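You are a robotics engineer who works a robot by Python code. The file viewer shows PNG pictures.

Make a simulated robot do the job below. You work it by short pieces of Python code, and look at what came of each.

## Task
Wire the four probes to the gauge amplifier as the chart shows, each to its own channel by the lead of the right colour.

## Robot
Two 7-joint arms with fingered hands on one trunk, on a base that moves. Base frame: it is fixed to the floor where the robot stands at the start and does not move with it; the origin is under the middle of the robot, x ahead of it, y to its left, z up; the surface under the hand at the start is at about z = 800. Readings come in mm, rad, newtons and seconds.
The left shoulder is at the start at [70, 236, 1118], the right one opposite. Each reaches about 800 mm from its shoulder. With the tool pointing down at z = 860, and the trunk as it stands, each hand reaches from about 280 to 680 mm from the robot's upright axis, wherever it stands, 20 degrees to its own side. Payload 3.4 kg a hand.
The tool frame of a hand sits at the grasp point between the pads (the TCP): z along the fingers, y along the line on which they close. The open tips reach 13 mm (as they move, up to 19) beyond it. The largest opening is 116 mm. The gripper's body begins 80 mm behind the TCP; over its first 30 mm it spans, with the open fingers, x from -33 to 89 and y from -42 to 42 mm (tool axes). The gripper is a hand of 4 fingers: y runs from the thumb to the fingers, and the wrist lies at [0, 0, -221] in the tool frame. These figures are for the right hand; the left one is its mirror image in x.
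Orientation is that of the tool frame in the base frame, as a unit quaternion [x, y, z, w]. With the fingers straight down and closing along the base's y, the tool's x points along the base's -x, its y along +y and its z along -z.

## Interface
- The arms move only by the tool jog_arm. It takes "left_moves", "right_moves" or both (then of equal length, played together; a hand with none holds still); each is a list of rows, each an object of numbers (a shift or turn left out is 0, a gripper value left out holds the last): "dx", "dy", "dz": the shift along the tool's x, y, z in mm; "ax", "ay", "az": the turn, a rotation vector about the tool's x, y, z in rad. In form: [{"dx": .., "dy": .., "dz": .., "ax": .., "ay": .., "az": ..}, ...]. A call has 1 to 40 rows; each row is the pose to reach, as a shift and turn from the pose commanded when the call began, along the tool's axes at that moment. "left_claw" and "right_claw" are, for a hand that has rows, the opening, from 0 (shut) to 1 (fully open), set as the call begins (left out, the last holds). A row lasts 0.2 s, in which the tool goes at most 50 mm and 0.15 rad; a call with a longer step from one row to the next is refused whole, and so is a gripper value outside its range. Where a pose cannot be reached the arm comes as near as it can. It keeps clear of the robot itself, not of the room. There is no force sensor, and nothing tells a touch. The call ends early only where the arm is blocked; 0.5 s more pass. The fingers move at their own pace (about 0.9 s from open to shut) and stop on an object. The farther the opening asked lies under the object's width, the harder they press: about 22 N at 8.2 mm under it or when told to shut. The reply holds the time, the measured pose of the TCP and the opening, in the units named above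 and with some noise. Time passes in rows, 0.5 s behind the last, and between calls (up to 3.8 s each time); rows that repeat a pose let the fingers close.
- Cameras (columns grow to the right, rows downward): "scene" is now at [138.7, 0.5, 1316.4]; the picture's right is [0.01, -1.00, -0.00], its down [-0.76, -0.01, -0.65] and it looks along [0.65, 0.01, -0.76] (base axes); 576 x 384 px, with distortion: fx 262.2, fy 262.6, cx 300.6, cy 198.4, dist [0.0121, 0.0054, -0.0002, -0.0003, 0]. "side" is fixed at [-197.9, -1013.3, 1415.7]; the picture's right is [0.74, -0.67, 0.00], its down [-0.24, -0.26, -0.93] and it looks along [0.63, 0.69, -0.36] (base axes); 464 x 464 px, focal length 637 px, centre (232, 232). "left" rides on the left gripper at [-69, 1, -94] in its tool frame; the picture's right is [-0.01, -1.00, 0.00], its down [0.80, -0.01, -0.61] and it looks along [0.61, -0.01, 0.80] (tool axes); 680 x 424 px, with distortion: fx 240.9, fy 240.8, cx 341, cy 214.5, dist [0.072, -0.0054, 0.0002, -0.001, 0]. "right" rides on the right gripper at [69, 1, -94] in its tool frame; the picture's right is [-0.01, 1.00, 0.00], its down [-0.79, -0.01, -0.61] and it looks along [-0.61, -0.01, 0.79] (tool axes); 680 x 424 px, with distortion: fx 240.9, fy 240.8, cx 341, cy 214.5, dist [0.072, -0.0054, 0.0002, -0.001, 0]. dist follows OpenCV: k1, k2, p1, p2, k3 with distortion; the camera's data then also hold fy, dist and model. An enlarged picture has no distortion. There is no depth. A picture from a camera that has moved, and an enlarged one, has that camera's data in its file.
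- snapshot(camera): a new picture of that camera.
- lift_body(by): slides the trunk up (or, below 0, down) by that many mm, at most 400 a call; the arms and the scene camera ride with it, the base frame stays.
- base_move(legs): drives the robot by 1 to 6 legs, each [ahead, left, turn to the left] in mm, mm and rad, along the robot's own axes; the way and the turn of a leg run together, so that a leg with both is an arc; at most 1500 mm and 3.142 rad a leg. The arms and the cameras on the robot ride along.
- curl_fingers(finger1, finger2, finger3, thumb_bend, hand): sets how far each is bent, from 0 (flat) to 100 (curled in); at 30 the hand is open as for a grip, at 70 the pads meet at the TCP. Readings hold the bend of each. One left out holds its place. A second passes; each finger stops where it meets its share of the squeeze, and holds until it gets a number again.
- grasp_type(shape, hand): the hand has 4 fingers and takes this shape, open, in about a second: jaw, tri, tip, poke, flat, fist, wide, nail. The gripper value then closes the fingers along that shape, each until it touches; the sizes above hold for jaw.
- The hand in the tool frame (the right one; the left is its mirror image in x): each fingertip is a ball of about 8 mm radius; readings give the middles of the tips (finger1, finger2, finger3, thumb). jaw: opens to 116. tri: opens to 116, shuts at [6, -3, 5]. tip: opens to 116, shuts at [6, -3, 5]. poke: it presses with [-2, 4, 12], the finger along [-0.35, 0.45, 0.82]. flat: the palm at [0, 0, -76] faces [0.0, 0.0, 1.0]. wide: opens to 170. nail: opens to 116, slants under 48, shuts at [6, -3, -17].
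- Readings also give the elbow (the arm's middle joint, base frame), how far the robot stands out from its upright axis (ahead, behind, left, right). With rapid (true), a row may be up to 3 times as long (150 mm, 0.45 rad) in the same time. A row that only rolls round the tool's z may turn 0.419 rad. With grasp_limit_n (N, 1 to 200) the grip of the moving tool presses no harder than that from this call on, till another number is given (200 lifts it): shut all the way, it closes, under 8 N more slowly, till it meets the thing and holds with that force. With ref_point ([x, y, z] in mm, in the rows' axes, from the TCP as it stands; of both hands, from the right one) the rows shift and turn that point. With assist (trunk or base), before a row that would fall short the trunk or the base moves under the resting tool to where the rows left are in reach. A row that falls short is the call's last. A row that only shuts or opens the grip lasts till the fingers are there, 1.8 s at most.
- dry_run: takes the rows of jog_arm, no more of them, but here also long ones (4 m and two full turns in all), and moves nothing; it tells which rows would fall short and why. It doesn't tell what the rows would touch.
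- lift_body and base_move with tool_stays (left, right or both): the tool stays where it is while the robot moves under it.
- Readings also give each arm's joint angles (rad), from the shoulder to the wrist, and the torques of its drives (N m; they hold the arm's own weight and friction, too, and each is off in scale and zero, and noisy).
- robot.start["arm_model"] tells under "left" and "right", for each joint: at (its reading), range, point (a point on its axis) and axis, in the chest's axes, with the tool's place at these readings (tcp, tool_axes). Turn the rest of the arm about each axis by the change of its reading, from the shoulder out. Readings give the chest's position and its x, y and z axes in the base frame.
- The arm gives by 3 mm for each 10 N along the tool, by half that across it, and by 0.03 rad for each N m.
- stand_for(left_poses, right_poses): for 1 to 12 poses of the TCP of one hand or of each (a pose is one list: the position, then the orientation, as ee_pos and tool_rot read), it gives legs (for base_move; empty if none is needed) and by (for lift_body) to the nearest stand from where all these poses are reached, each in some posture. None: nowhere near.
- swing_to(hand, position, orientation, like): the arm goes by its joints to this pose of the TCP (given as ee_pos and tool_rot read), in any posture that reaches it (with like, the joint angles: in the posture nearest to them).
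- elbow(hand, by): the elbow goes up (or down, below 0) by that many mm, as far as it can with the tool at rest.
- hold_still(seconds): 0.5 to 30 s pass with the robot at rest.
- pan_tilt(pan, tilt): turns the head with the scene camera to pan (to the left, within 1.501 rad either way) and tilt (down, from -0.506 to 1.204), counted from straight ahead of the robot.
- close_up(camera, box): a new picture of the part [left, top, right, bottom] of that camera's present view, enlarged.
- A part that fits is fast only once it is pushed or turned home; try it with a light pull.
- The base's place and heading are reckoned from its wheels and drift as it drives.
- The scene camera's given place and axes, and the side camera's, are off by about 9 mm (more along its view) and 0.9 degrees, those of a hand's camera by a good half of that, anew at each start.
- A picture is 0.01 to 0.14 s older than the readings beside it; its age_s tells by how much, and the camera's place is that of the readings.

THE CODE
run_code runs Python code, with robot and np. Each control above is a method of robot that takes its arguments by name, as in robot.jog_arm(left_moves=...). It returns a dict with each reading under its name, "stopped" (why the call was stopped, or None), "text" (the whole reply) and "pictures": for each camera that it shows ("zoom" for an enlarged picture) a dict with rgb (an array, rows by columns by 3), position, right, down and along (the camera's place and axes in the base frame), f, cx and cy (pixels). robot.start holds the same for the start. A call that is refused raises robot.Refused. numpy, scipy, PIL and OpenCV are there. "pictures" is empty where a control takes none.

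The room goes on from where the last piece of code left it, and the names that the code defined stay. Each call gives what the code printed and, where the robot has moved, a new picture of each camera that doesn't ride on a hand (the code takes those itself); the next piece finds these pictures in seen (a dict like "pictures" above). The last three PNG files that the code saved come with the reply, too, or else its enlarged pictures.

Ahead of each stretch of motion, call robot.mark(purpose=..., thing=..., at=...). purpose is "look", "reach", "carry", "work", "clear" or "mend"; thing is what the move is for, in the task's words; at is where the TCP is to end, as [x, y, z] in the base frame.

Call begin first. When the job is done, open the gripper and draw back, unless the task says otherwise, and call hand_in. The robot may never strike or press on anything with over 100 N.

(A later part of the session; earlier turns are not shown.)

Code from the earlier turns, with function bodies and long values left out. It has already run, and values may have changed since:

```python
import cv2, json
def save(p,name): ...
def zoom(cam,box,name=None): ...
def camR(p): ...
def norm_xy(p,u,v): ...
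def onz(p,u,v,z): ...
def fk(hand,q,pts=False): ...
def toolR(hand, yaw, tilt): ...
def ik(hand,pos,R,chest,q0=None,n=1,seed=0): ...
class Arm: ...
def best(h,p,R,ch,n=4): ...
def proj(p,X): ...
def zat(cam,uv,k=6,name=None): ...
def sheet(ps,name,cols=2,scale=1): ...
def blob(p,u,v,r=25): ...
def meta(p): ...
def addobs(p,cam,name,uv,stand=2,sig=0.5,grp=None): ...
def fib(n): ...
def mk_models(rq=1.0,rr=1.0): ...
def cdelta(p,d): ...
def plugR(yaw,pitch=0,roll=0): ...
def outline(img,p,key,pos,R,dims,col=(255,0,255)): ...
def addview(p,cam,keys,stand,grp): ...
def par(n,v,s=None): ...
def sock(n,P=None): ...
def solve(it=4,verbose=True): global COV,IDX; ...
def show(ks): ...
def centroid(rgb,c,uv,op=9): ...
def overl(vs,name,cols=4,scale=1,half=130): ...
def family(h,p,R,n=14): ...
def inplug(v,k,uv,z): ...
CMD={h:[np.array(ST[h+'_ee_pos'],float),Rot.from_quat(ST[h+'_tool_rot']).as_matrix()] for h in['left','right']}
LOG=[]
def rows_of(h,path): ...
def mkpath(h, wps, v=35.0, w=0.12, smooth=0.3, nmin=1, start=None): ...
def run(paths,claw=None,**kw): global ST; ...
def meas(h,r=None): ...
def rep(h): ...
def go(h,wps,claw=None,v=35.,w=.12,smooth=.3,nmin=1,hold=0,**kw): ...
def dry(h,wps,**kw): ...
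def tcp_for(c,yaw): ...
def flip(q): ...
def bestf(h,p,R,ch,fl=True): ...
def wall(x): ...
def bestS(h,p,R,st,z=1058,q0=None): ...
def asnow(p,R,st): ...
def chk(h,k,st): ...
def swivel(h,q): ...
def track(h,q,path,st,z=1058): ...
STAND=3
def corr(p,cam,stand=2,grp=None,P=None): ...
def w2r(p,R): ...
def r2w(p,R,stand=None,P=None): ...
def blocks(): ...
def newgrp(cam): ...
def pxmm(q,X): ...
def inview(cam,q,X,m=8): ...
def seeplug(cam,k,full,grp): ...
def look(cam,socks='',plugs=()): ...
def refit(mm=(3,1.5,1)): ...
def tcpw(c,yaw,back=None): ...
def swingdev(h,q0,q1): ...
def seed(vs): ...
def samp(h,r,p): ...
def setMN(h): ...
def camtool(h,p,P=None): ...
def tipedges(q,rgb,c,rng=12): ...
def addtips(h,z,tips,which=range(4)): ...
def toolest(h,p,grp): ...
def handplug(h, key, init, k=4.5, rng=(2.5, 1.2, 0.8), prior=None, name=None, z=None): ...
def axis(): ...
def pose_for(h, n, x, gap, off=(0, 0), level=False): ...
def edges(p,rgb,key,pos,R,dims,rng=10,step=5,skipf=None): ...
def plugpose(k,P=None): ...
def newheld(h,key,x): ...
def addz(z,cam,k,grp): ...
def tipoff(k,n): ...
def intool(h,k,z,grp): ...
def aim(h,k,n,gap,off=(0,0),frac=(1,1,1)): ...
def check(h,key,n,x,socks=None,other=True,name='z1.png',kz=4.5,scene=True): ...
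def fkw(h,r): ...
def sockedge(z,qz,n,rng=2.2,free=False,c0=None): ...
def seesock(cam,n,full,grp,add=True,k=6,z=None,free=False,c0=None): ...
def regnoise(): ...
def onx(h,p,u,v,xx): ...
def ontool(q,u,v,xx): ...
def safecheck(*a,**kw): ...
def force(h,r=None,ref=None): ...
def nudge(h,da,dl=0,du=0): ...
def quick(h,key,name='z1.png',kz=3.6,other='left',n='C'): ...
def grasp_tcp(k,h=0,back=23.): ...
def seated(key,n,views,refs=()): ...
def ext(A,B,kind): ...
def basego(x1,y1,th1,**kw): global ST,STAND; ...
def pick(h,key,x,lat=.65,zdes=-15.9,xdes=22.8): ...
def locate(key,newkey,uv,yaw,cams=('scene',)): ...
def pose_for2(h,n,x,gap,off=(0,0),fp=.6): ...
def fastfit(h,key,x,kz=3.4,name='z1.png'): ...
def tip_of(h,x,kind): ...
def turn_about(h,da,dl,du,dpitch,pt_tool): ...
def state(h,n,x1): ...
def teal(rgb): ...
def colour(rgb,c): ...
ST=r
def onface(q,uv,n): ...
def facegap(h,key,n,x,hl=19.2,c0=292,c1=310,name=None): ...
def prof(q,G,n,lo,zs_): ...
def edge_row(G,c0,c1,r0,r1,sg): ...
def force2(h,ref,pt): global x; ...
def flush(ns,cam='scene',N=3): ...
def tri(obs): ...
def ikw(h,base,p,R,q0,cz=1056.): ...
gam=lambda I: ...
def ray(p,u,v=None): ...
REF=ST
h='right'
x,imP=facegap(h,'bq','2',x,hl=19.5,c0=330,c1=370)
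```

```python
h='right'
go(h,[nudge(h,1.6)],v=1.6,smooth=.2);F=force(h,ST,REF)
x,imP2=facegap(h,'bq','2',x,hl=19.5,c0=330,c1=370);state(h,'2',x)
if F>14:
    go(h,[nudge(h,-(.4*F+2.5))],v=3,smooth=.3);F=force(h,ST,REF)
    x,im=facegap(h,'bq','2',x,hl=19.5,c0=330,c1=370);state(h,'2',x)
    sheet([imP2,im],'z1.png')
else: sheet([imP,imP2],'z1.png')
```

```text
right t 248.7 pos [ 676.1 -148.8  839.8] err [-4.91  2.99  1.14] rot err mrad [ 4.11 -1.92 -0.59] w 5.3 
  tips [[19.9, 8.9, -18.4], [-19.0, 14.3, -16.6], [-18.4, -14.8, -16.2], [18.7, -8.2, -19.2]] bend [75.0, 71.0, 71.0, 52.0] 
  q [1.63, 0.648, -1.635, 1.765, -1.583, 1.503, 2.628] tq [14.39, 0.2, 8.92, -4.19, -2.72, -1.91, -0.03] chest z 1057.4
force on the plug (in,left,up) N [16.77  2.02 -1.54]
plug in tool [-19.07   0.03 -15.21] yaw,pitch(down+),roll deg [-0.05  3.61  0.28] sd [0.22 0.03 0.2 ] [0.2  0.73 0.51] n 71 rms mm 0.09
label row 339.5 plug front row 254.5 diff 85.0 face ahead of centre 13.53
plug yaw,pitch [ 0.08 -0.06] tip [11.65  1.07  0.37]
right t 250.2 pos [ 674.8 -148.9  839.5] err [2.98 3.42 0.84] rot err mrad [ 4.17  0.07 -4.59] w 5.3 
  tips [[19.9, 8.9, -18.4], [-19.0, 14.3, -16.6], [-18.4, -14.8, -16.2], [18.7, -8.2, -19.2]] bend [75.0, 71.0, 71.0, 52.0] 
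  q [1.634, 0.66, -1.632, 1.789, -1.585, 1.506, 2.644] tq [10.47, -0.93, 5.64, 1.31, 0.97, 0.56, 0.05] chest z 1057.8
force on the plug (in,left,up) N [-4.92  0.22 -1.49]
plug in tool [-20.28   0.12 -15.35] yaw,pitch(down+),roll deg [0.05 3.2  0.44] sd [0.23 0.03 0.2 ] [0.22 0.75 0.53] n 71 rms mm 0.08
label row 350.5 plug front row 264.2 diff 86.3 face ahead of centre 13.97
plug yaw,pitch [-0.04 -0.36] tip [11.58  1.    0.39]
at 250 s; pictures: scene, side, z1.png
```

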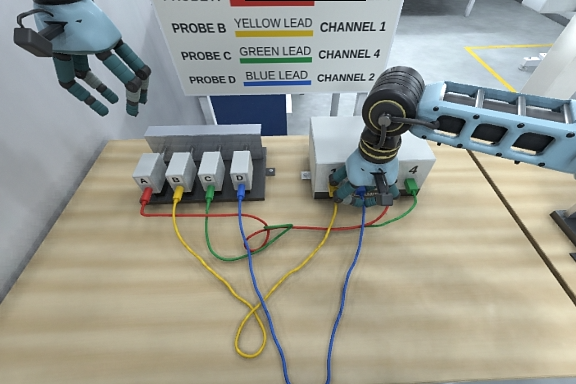

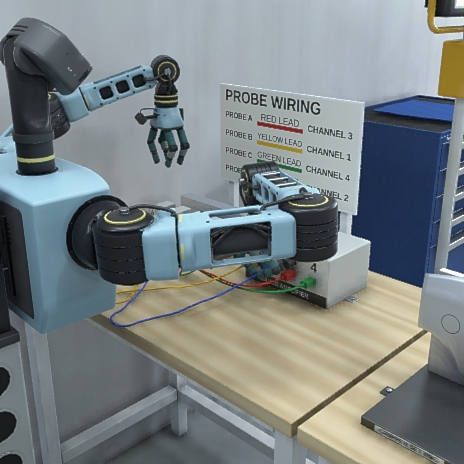

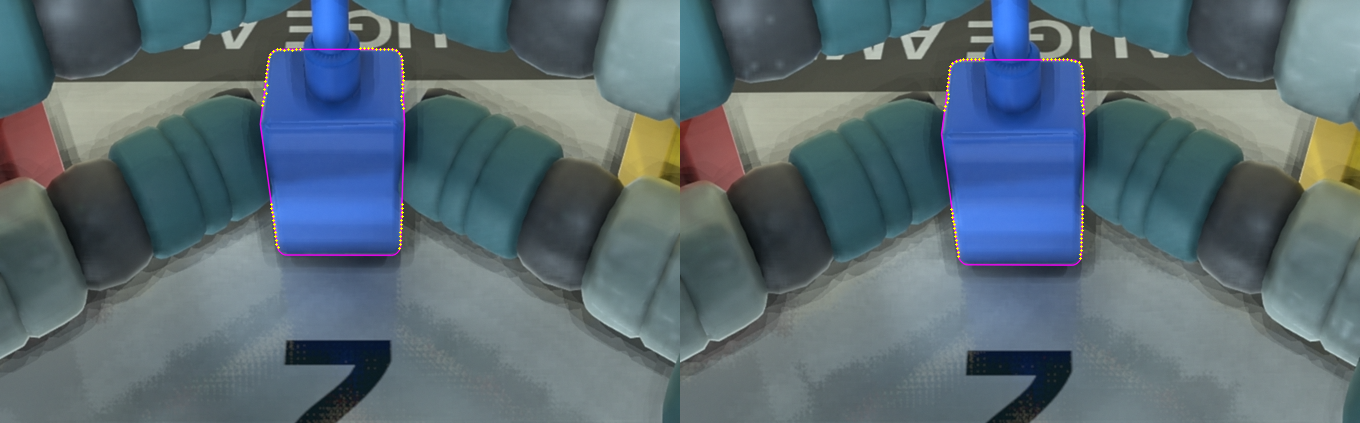

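```python
h='right'
p1,R1=nudge(h,2.2);pk=np.array([590,-330,965.]);Rk=toolR(h,0,0)
robot.mark(purpose='clear',thing='flat plug of the blue lead, seated in channel 2',at=[float(a_) for a_ in pk])
path=[(p1,R1)]*2+mkpath(h,[(p1+[-1,0,24],R1)],v=9,smooth=.3,start=(p1,R1))
path+=mkpath(h,[(p1+[-16,-6,58],R1),([625,-225,940],Rk),(pk,Rk)],v=28,smooth=.5,start=path[-1])
d_=robot.dry_run(right_moves=rows_of(h,path));print(len(path),d_['text'])
r=run({h:path},{h:.255});print(r['right_elbow'])
flush([('1','y'),('2','b'),('3','r'),('4','g')],N=1)
fs=robot.snapshot(camera='scene')['pictures']['scene'];qs=corr(fs,'scene',STAND)
za=zat('scene',proj(qs,(sock('B')+sock('C'))/2-[15,0,0]),4);zb=zat('scene',proj(qs,(sock('2')+sock('3'))/2-[15,0,0]),4)
fl=robot.snapshot(camera='left')['pictures']['left'];ql=corr(fl,'left',STAND)
zl=zat('left',proj(ql,(sock('A')+sock('B'))/2-[8,0,0]),5);zl2=zat('left',proj(ql,(sock('C')+sock('D'))/2-[8,0,0]),5)
sheet([za['rgb'],zb['rgb'],zl2['rgb'],zl['rgb']],'z1.png',cols=2)
```

```text
17 every row is in reach
right fingertips at the last pose, as now bent (base frame): [[571.0, -320.0, 984.0], [609.0, -314.0, 981.0], [609.0, -343.0, 981.0], [571.0, -336.0, 984.0]]
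right t 254.2 pos [ 589.8 -330.1  965.4] err [-0.2 -0.1  0.4] rot err mrad [ 4. -2.  2.] w 29.5 
  tips [[19.1, 21.8, -17.7], [-19.5, 22.9, -17.9], [-18.8, -22.8, -17.1], [19.2, -23.2, -17.3]] bend [64.0, 63.0, 63.0, 48.0] 
  q [1.815, 1.274, -1.414, 2.054, -1.318, 1.874, 2.395] tq [7.44, -2.02, 5.62, -1.27, -0.06, 0.13, 0.01] chest z 1058.3
[371.9, -519.7, 1087.6]
1 [  5.78 -27.02  32.8 ] [0. 0. 0.]
2 [  5.91 -27.22  33.13] [0. 0. 0.]
3 [  5.4  -27.88  33.27] [0. 0. 0.]
4 [  5.54 -27.66  33.2 ] [0. 0. 0.]
at 254 s; pictures: scene, side, z1.png
```

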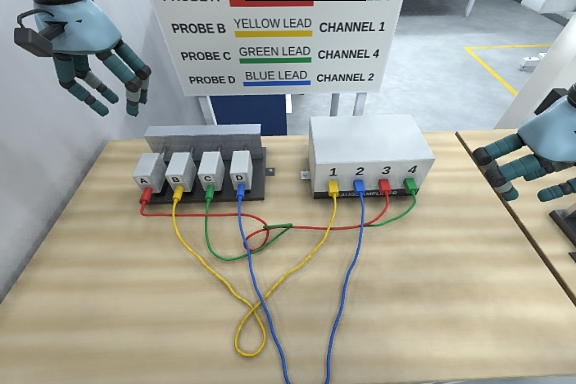

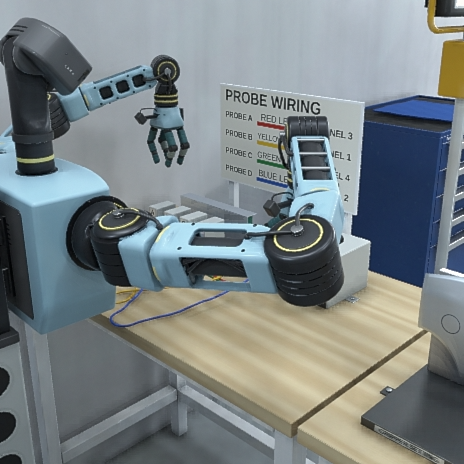

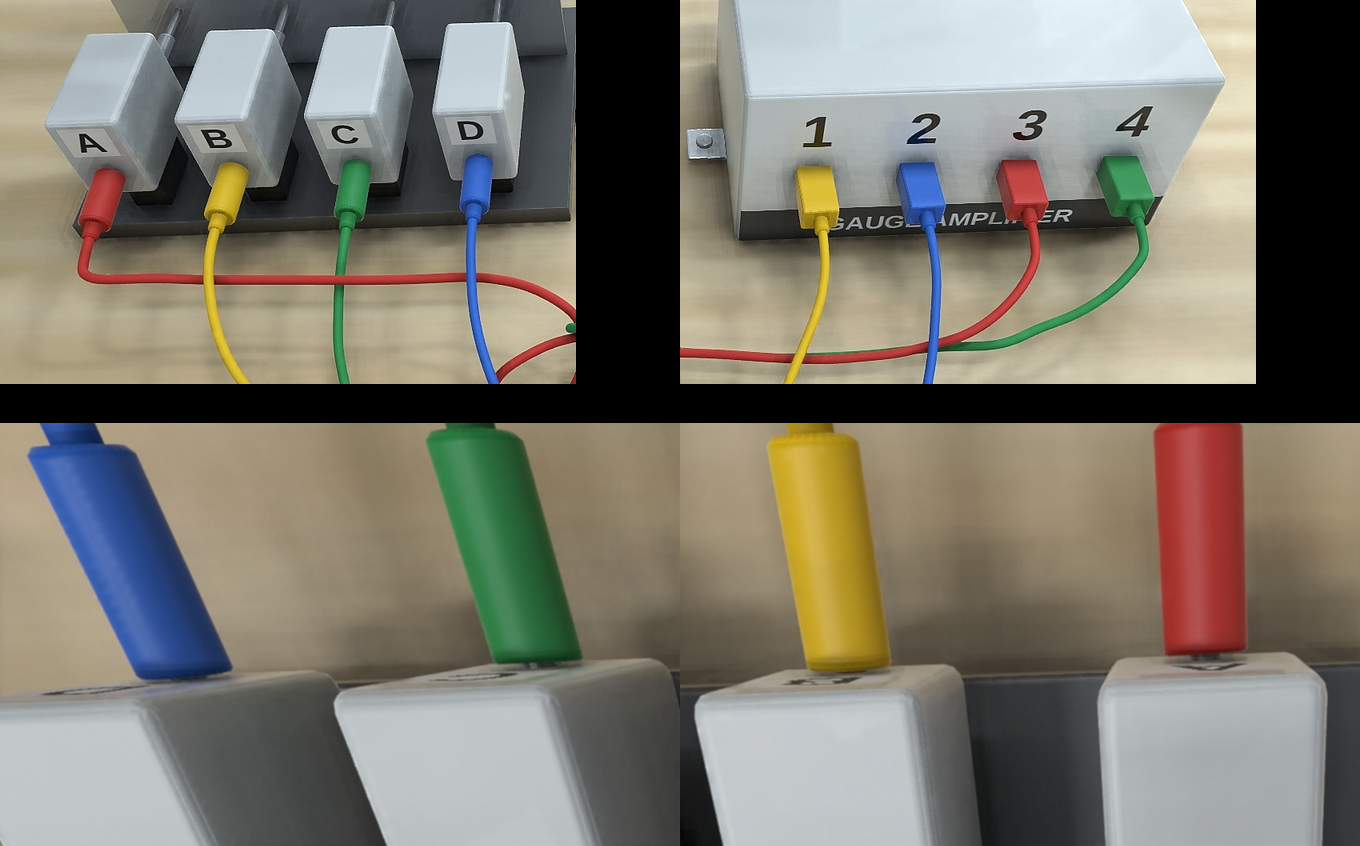

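```python
fl=robot.snapshot(camera='left')['pictures']['left'];ql=corr(fl,'left',STAND)
ims=[];ZL={}
for n in 'DCBA':
    z=zat('left',proj(ql,sock(n)-[3,0,0]),6);ZL[n]=z;q=corr(z,'left',STAND);u=proj(q,sock(n));print(n,u,pxmm(q,sock(n)),q['position'])
    c=np.round(u).astype(int);cr=z['rgb'][max(0,c[1]-70):c[1]+70,c[0]-110:c[0]+110]
    ims.append(cv2.resize(gam(cr),(660,420),interpolation=cv2.INTER_CUBIC))
sheet(ims,'z1.png',cols=2)
```

```text
D [342.55 236.92] 7.180900636426844 [ 672.73  260.44 1105.41]
C [340.87 234.07] 7.148173321434412 [ 672.73  260.44 1105.41]
B [343.01 232.23] 7.226271570069366 [ 672.73  260.44 1105.41]
A [338.24 233.63] 7.168393006426864 [ 672.73  260.44 1105.41]
at 254 s; pictures: z1.png
```

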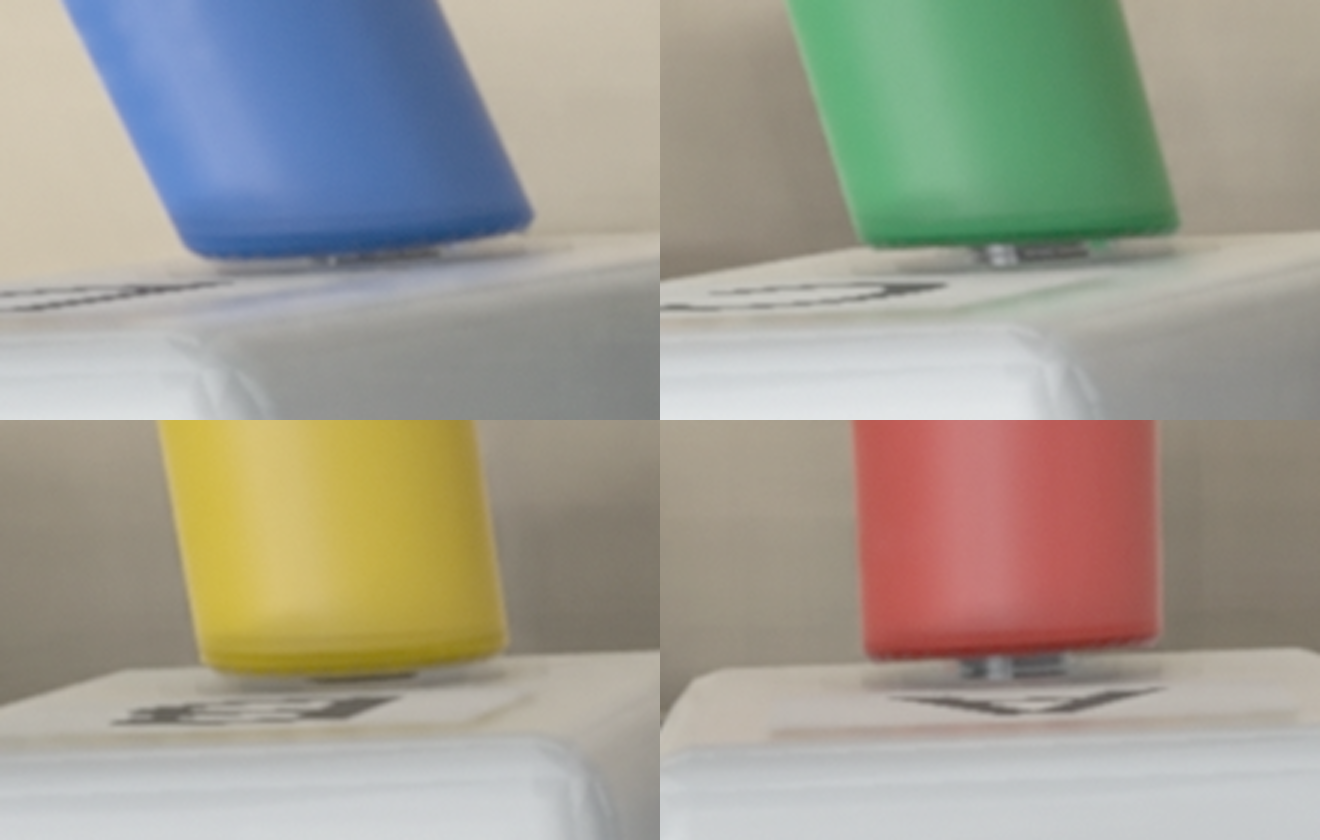

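```python
for kk,n in (('rr','A'),('yr','B'),('gr','C'),('br','D')):
    k_=seated(kk,n,['scene','left'],[]);print(kk,n,'centre to face',(sock(n)-plugpose(k_)[0])@axis()[0])
for r_ in LOG:
    if 44<r_['time_s']<49: print(r_['time_s'],r_['right_ee_pos'])
for r_ in LOG:
    if 115<r_['time_s']<161: print(r_['time_s'],r_['left_ee_pos'],r_['left_joint torques'],r_['left_gripper_width'])
```

```text
chi 0.12053862061277287 6576
chi 0.11824521959150544 6578
chi 0.11809110555173782 6578
tip gap,left,up [-9.31  0.52  0.52] +- [0.65 0.39 0.5 ] yaw,pitch(down+),roll [ 1.44 -2.86 -0.28] +- [0.19 0.6  1.69]
rr A centre to face 14.948833132996256
chi 0.12074306850026532 6708
chi 0.11828098591465429 6711
chi 0.11830889998542579 6712
tip gap,left,up [-9.7   0.34 -0.03] +- [0.63 0.38 0.48] yaw,pitch(down+),roll [ 0.35  0.27 -0.19] +- [0.2  0.53 1.7 ]
yr B centre to face 14.599485938175699
chi 0.12832202136949783 6844
chi 0.11767321320280802 6847
chi 0.117981140337161 6850
tip gap,left,up [-9.28  0.21  0.68] +- [0.62 0.37 0.48] yaw,pitch(down+),roll [ 0.48 -2.85  0.11] +- [0.24 0.47 1.63]
gr C centre to face 14.992666817350724
chi 0.11996300395877378 6987
chi 0.11708589179348856 6989
chi 0.11763566328322364 6994
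tip gap,left,up [-9.65  0.38 -0.39] +- [0.62 0.37 0.48] yaw,pitch(down+),roll [ 0.78  1.19 -0.23] +- [0.29 0.43 1.69]
br D centre to face 14.641207222922768
44.3 [656.4, 144.0, 840.0]
45.4 [659.3, 144.5, 839.6]
46.6 [656.6, 143.9, 840.2]
48.0 [655.9, 143.9, 838.2]
116.0 [594.3, 237.8, 796.7] [6.16, -4.79, 3.8, -0.12, 0.02, -0.06, -0.17] 3.6
117.6 [594.0, 237.9, 797.5] [6.84, -4.76, 4.51, 0.3, 0.08, 0.11, -0.1] 25.3
119.9 [583.9, 219.1, 801.1] [6.99, -1.36, 4.4, 0.52, 0.14, 0.13, -0.13] 27.3
120.6 [584.0, 219.1, 801.1] [6.78, -2.06, 4.7, 0.71, 0.09, 0.13, -0.07] 38.8
121.7 [584.0, 216.4, 792.9] [3.81, -1.71, 2.8, 1.72, 0.62, 0.15, -0.2] 37.9
123.1 [583.9, 216.4, 790.8] [5.88, -0.88, 3.67, 0.94, 0.13, 0.16, -0.1] 8.2
126.8 [578.4, 210.7, 792.2] [5.87, -0.93, 3.94, 0.75, 0.21, 0.13, -0.14] 17.4
129.7 [576.2, 210.0, 794.4] [4.41, -2.0, 3.15, 0.85, 0.19, 0.07, -0.1] 2.6
132.7 [638.3, 262.5, 838.0] [9.39, -1.14, 4.63, 0.33, 0.01, 0.19, -0.07] 2.7
148.0 [648.9, 264.8, 834.8] [11.41, -2.57, 6.46, -1.65, -0.97, -0.75, -0.11] 2.9
149.3 [650.5, 264.6, 831.8] [15.48, -4.07, 9.46, -3.1, -2.37, -3.5, -0.04] 2.5
150.8 [650.4, 265.1, 834.3] [12.18, -2.43, 7.11, -0.67, -0.68, -1.1, -0.13] 6.7
152.2 [655.1, 263.8, 832.9] [14.52, -3.6, 8.42, -0.98, -0.8, -1.66, -0.14] 7.4
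153.2 [656.5, 265.4, 833.6] [12.87, -3.98, 7.79, -2.16, -1.51, -2.07, -0.13] 7.2
154.1 [655.7, 264.8, 832.9] [10.33, -2.13, 5.31, 1.05, 0.34, 0.34, -0.13] 7.8
154.7 [655.3, 264.8, 832.8] [8.4, -1.26, 4.85, 0.8, 0.67, 1.2, -0.15] 7.7
156.3 [652.1, 262.6, 831.5] [8.53, -1.73, 4.83, -0.04, 0.09, 0.05, -0.12] 29.1
157.6 [650.2, 269.1, 865.9] [9.09, -3.41, 5.25, -0.14, 0.1, 0.22, -0.11] 38.5
160.6 [687.4, 362.8, 826.4] [9.25, -2.26, 4.56, -0.03, 0.08, 0.19, -0.03] 21.6
at 254 s; pictures: z2.png
```

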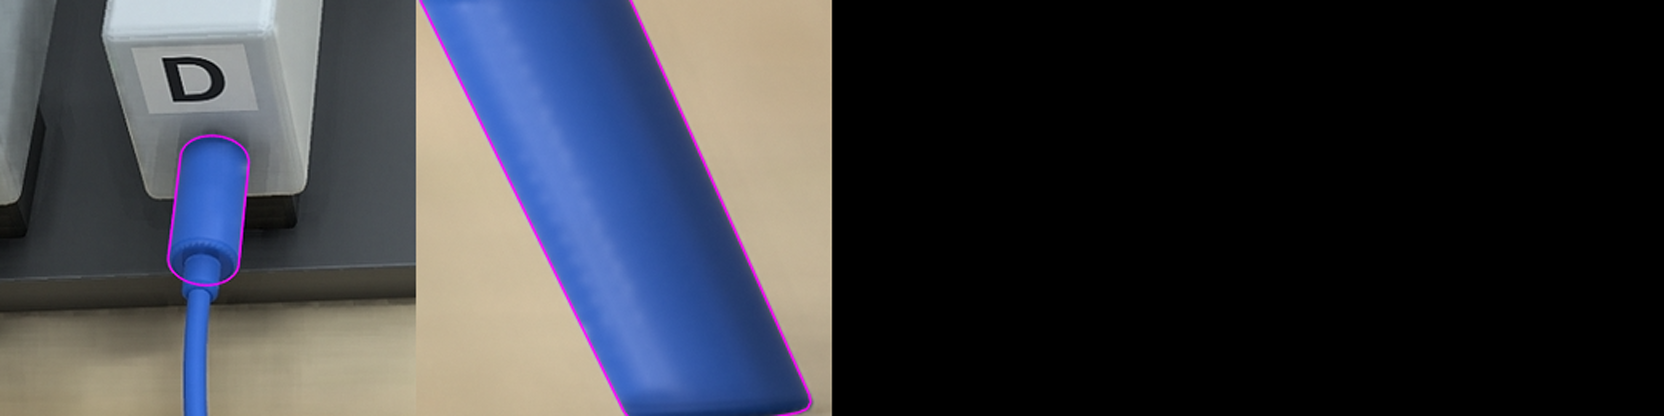

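```python
pl,Rl=CMD['left'];pr_,Rr=CMD['right']
tl=pl+[0,-5,45];tr=pr_+[-15,-5,55]
robot.mark(purpose='clear',thing='both hands open and clear of the wired probes and amplifier',at=[float(a_) for a_ in tr])
r=run({'left':mkpath('left',[(tl,Rl)],v=14,smooth=.8,nmin=5),'right':mkpath('right',[(tr,Rr)],v=16,smooth=.8,nmin=5)},{'left':.9,'right':.9})
print(r['left_elbow'],wall(r['left_elbow'][0]),r['right_elbow'])
flush([('1','y'),('2','b'),('3','r'),('4','g')],N=1)
fs=robot.snapshot(camera='scene')['pictures']['scene'];qs=corr(fs,'scene',STAND)
za=zat('scene',proj(qs,(sock('B')+sock('C'))/2-[15,0,0]),4);zb=zat('scene',proj(qs,(sock('2')+sock('3'))/2-[15,0,0]),4)
zc=zat('side',[291,150],2.8);zd=zat('side',[140,310],3.5);ze=zat('scene',[290,48],2.3)
sheet([za['rgb'],zb['rgb'],ze['rgb'],zc['rgb'],zd['rgb']],'z1.png',cols=3)
```

```text
left t 255.9 pos [ 738.7  257.2 1055.6] err [-0.68  3.38  0.6 ] rot err mrad [-0.01  4.    0.4 ] w 103.3 
  tips [[-19.5, 59.9, 5.6], [18.4, 60.1, 5.0], [19.3, -60.2, 5.2], [-19.1, -59.5, 4.4]] bend [34.0, 34.0, 34.0, 35.0] 
  q [2.073, 0.686, -1.679, 1.114, -1.309, 1.932, 2.033] tq [12.24, -2.65, 4.06, -0.57, 0.03, 0.1, -0.11] chest z 1056.5
right t 255.9 pos [ 574.8 -335.2 1021.2] err [-0.2 -0.2  1.2] rot err mrad [ 2. -2.  2.] w 103.5 
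  tips [[19.1, 60.9, 3.3], [-19.1, 60.6, 3.4], [-19.0, -60.0, 3.8], [18.9, -60.5, 4.6]] bend [34.0, 34.0, 34.0, 34.0] 
  q [1.941, 1.246, -1.368, 1.995, -1.211, 2.011, 2.412] tq [7.49, -3.26, 5.42, -1.47, -0.08, 0.12, 0.0] chest z 1056.5
[472.7, 355.8, 1164.9] 463.9439 [371.3, -520.0, 1104.1]
1 [  5.84 -26.98  32.82] [0. 0. 0.]
2 [  6.04 -27.17  33.2 ] [0. 0. 0.]
3 [  5.49 -27.76  33.25] [0. 0. 0.]
4 [  5.6  -27.51  33.11] [0. 0. 0.]
at 256 s; pictures: scene, side, z1.png
```

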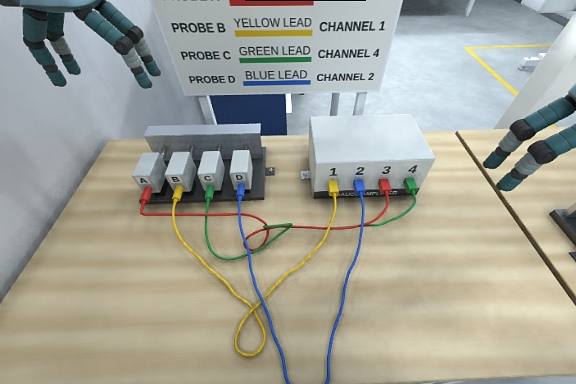

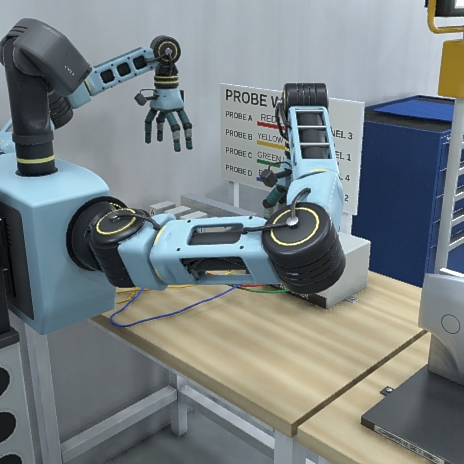

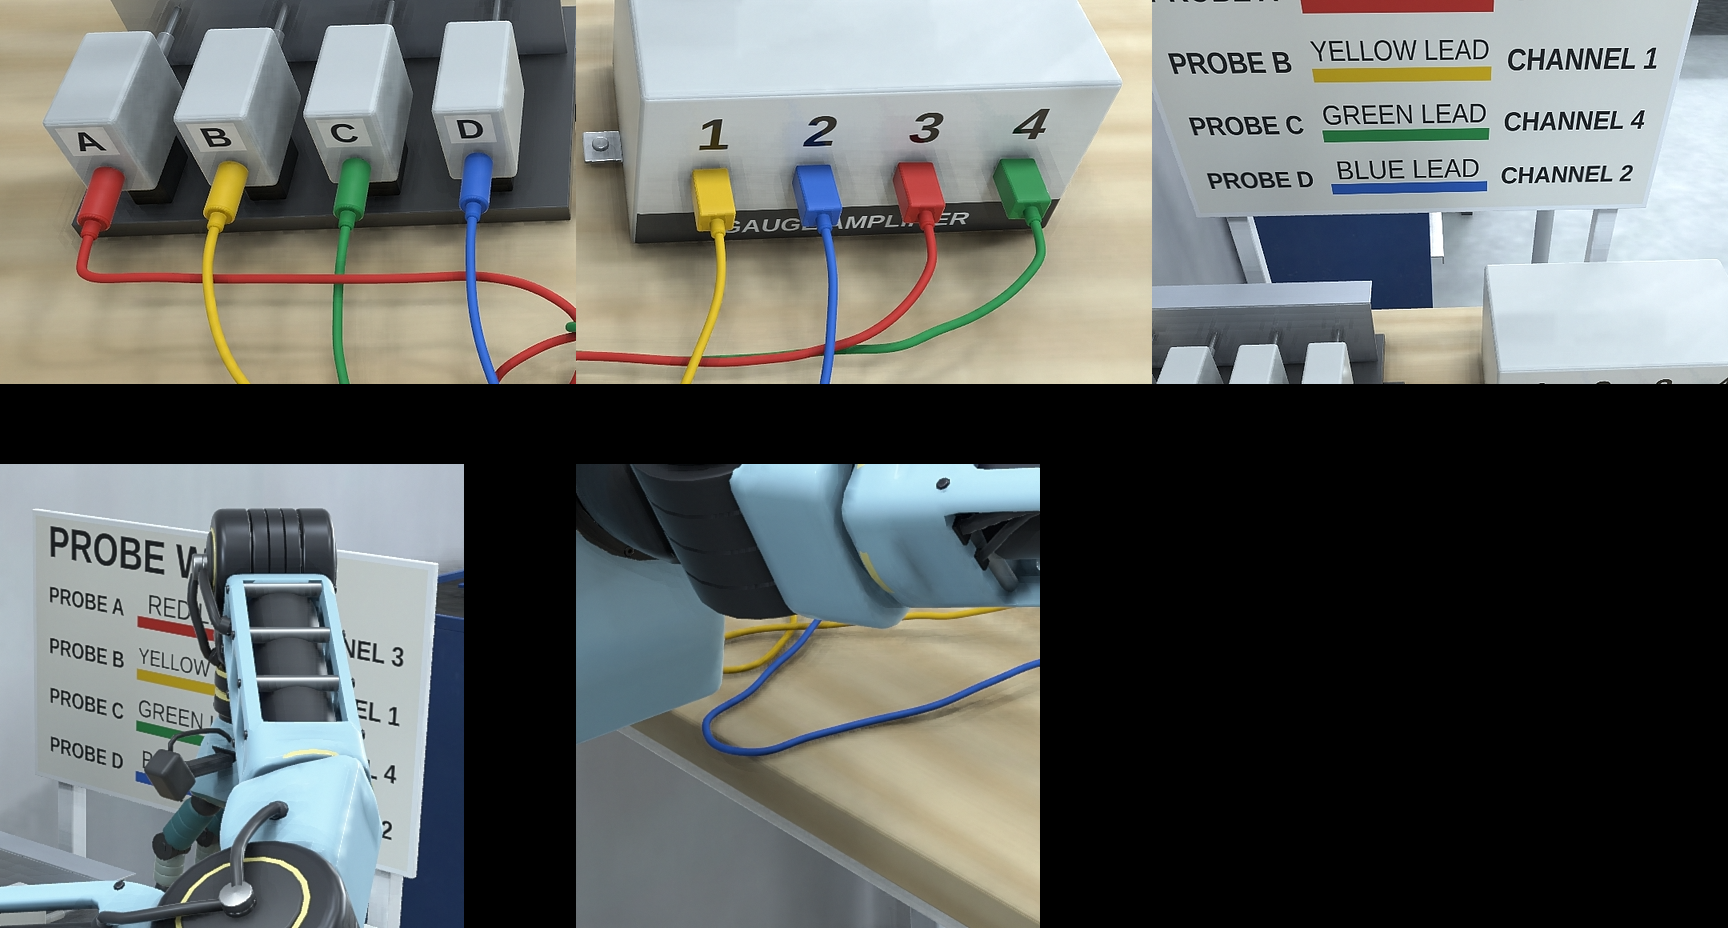

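Request:
hand_in()

```text
Handed in.
```

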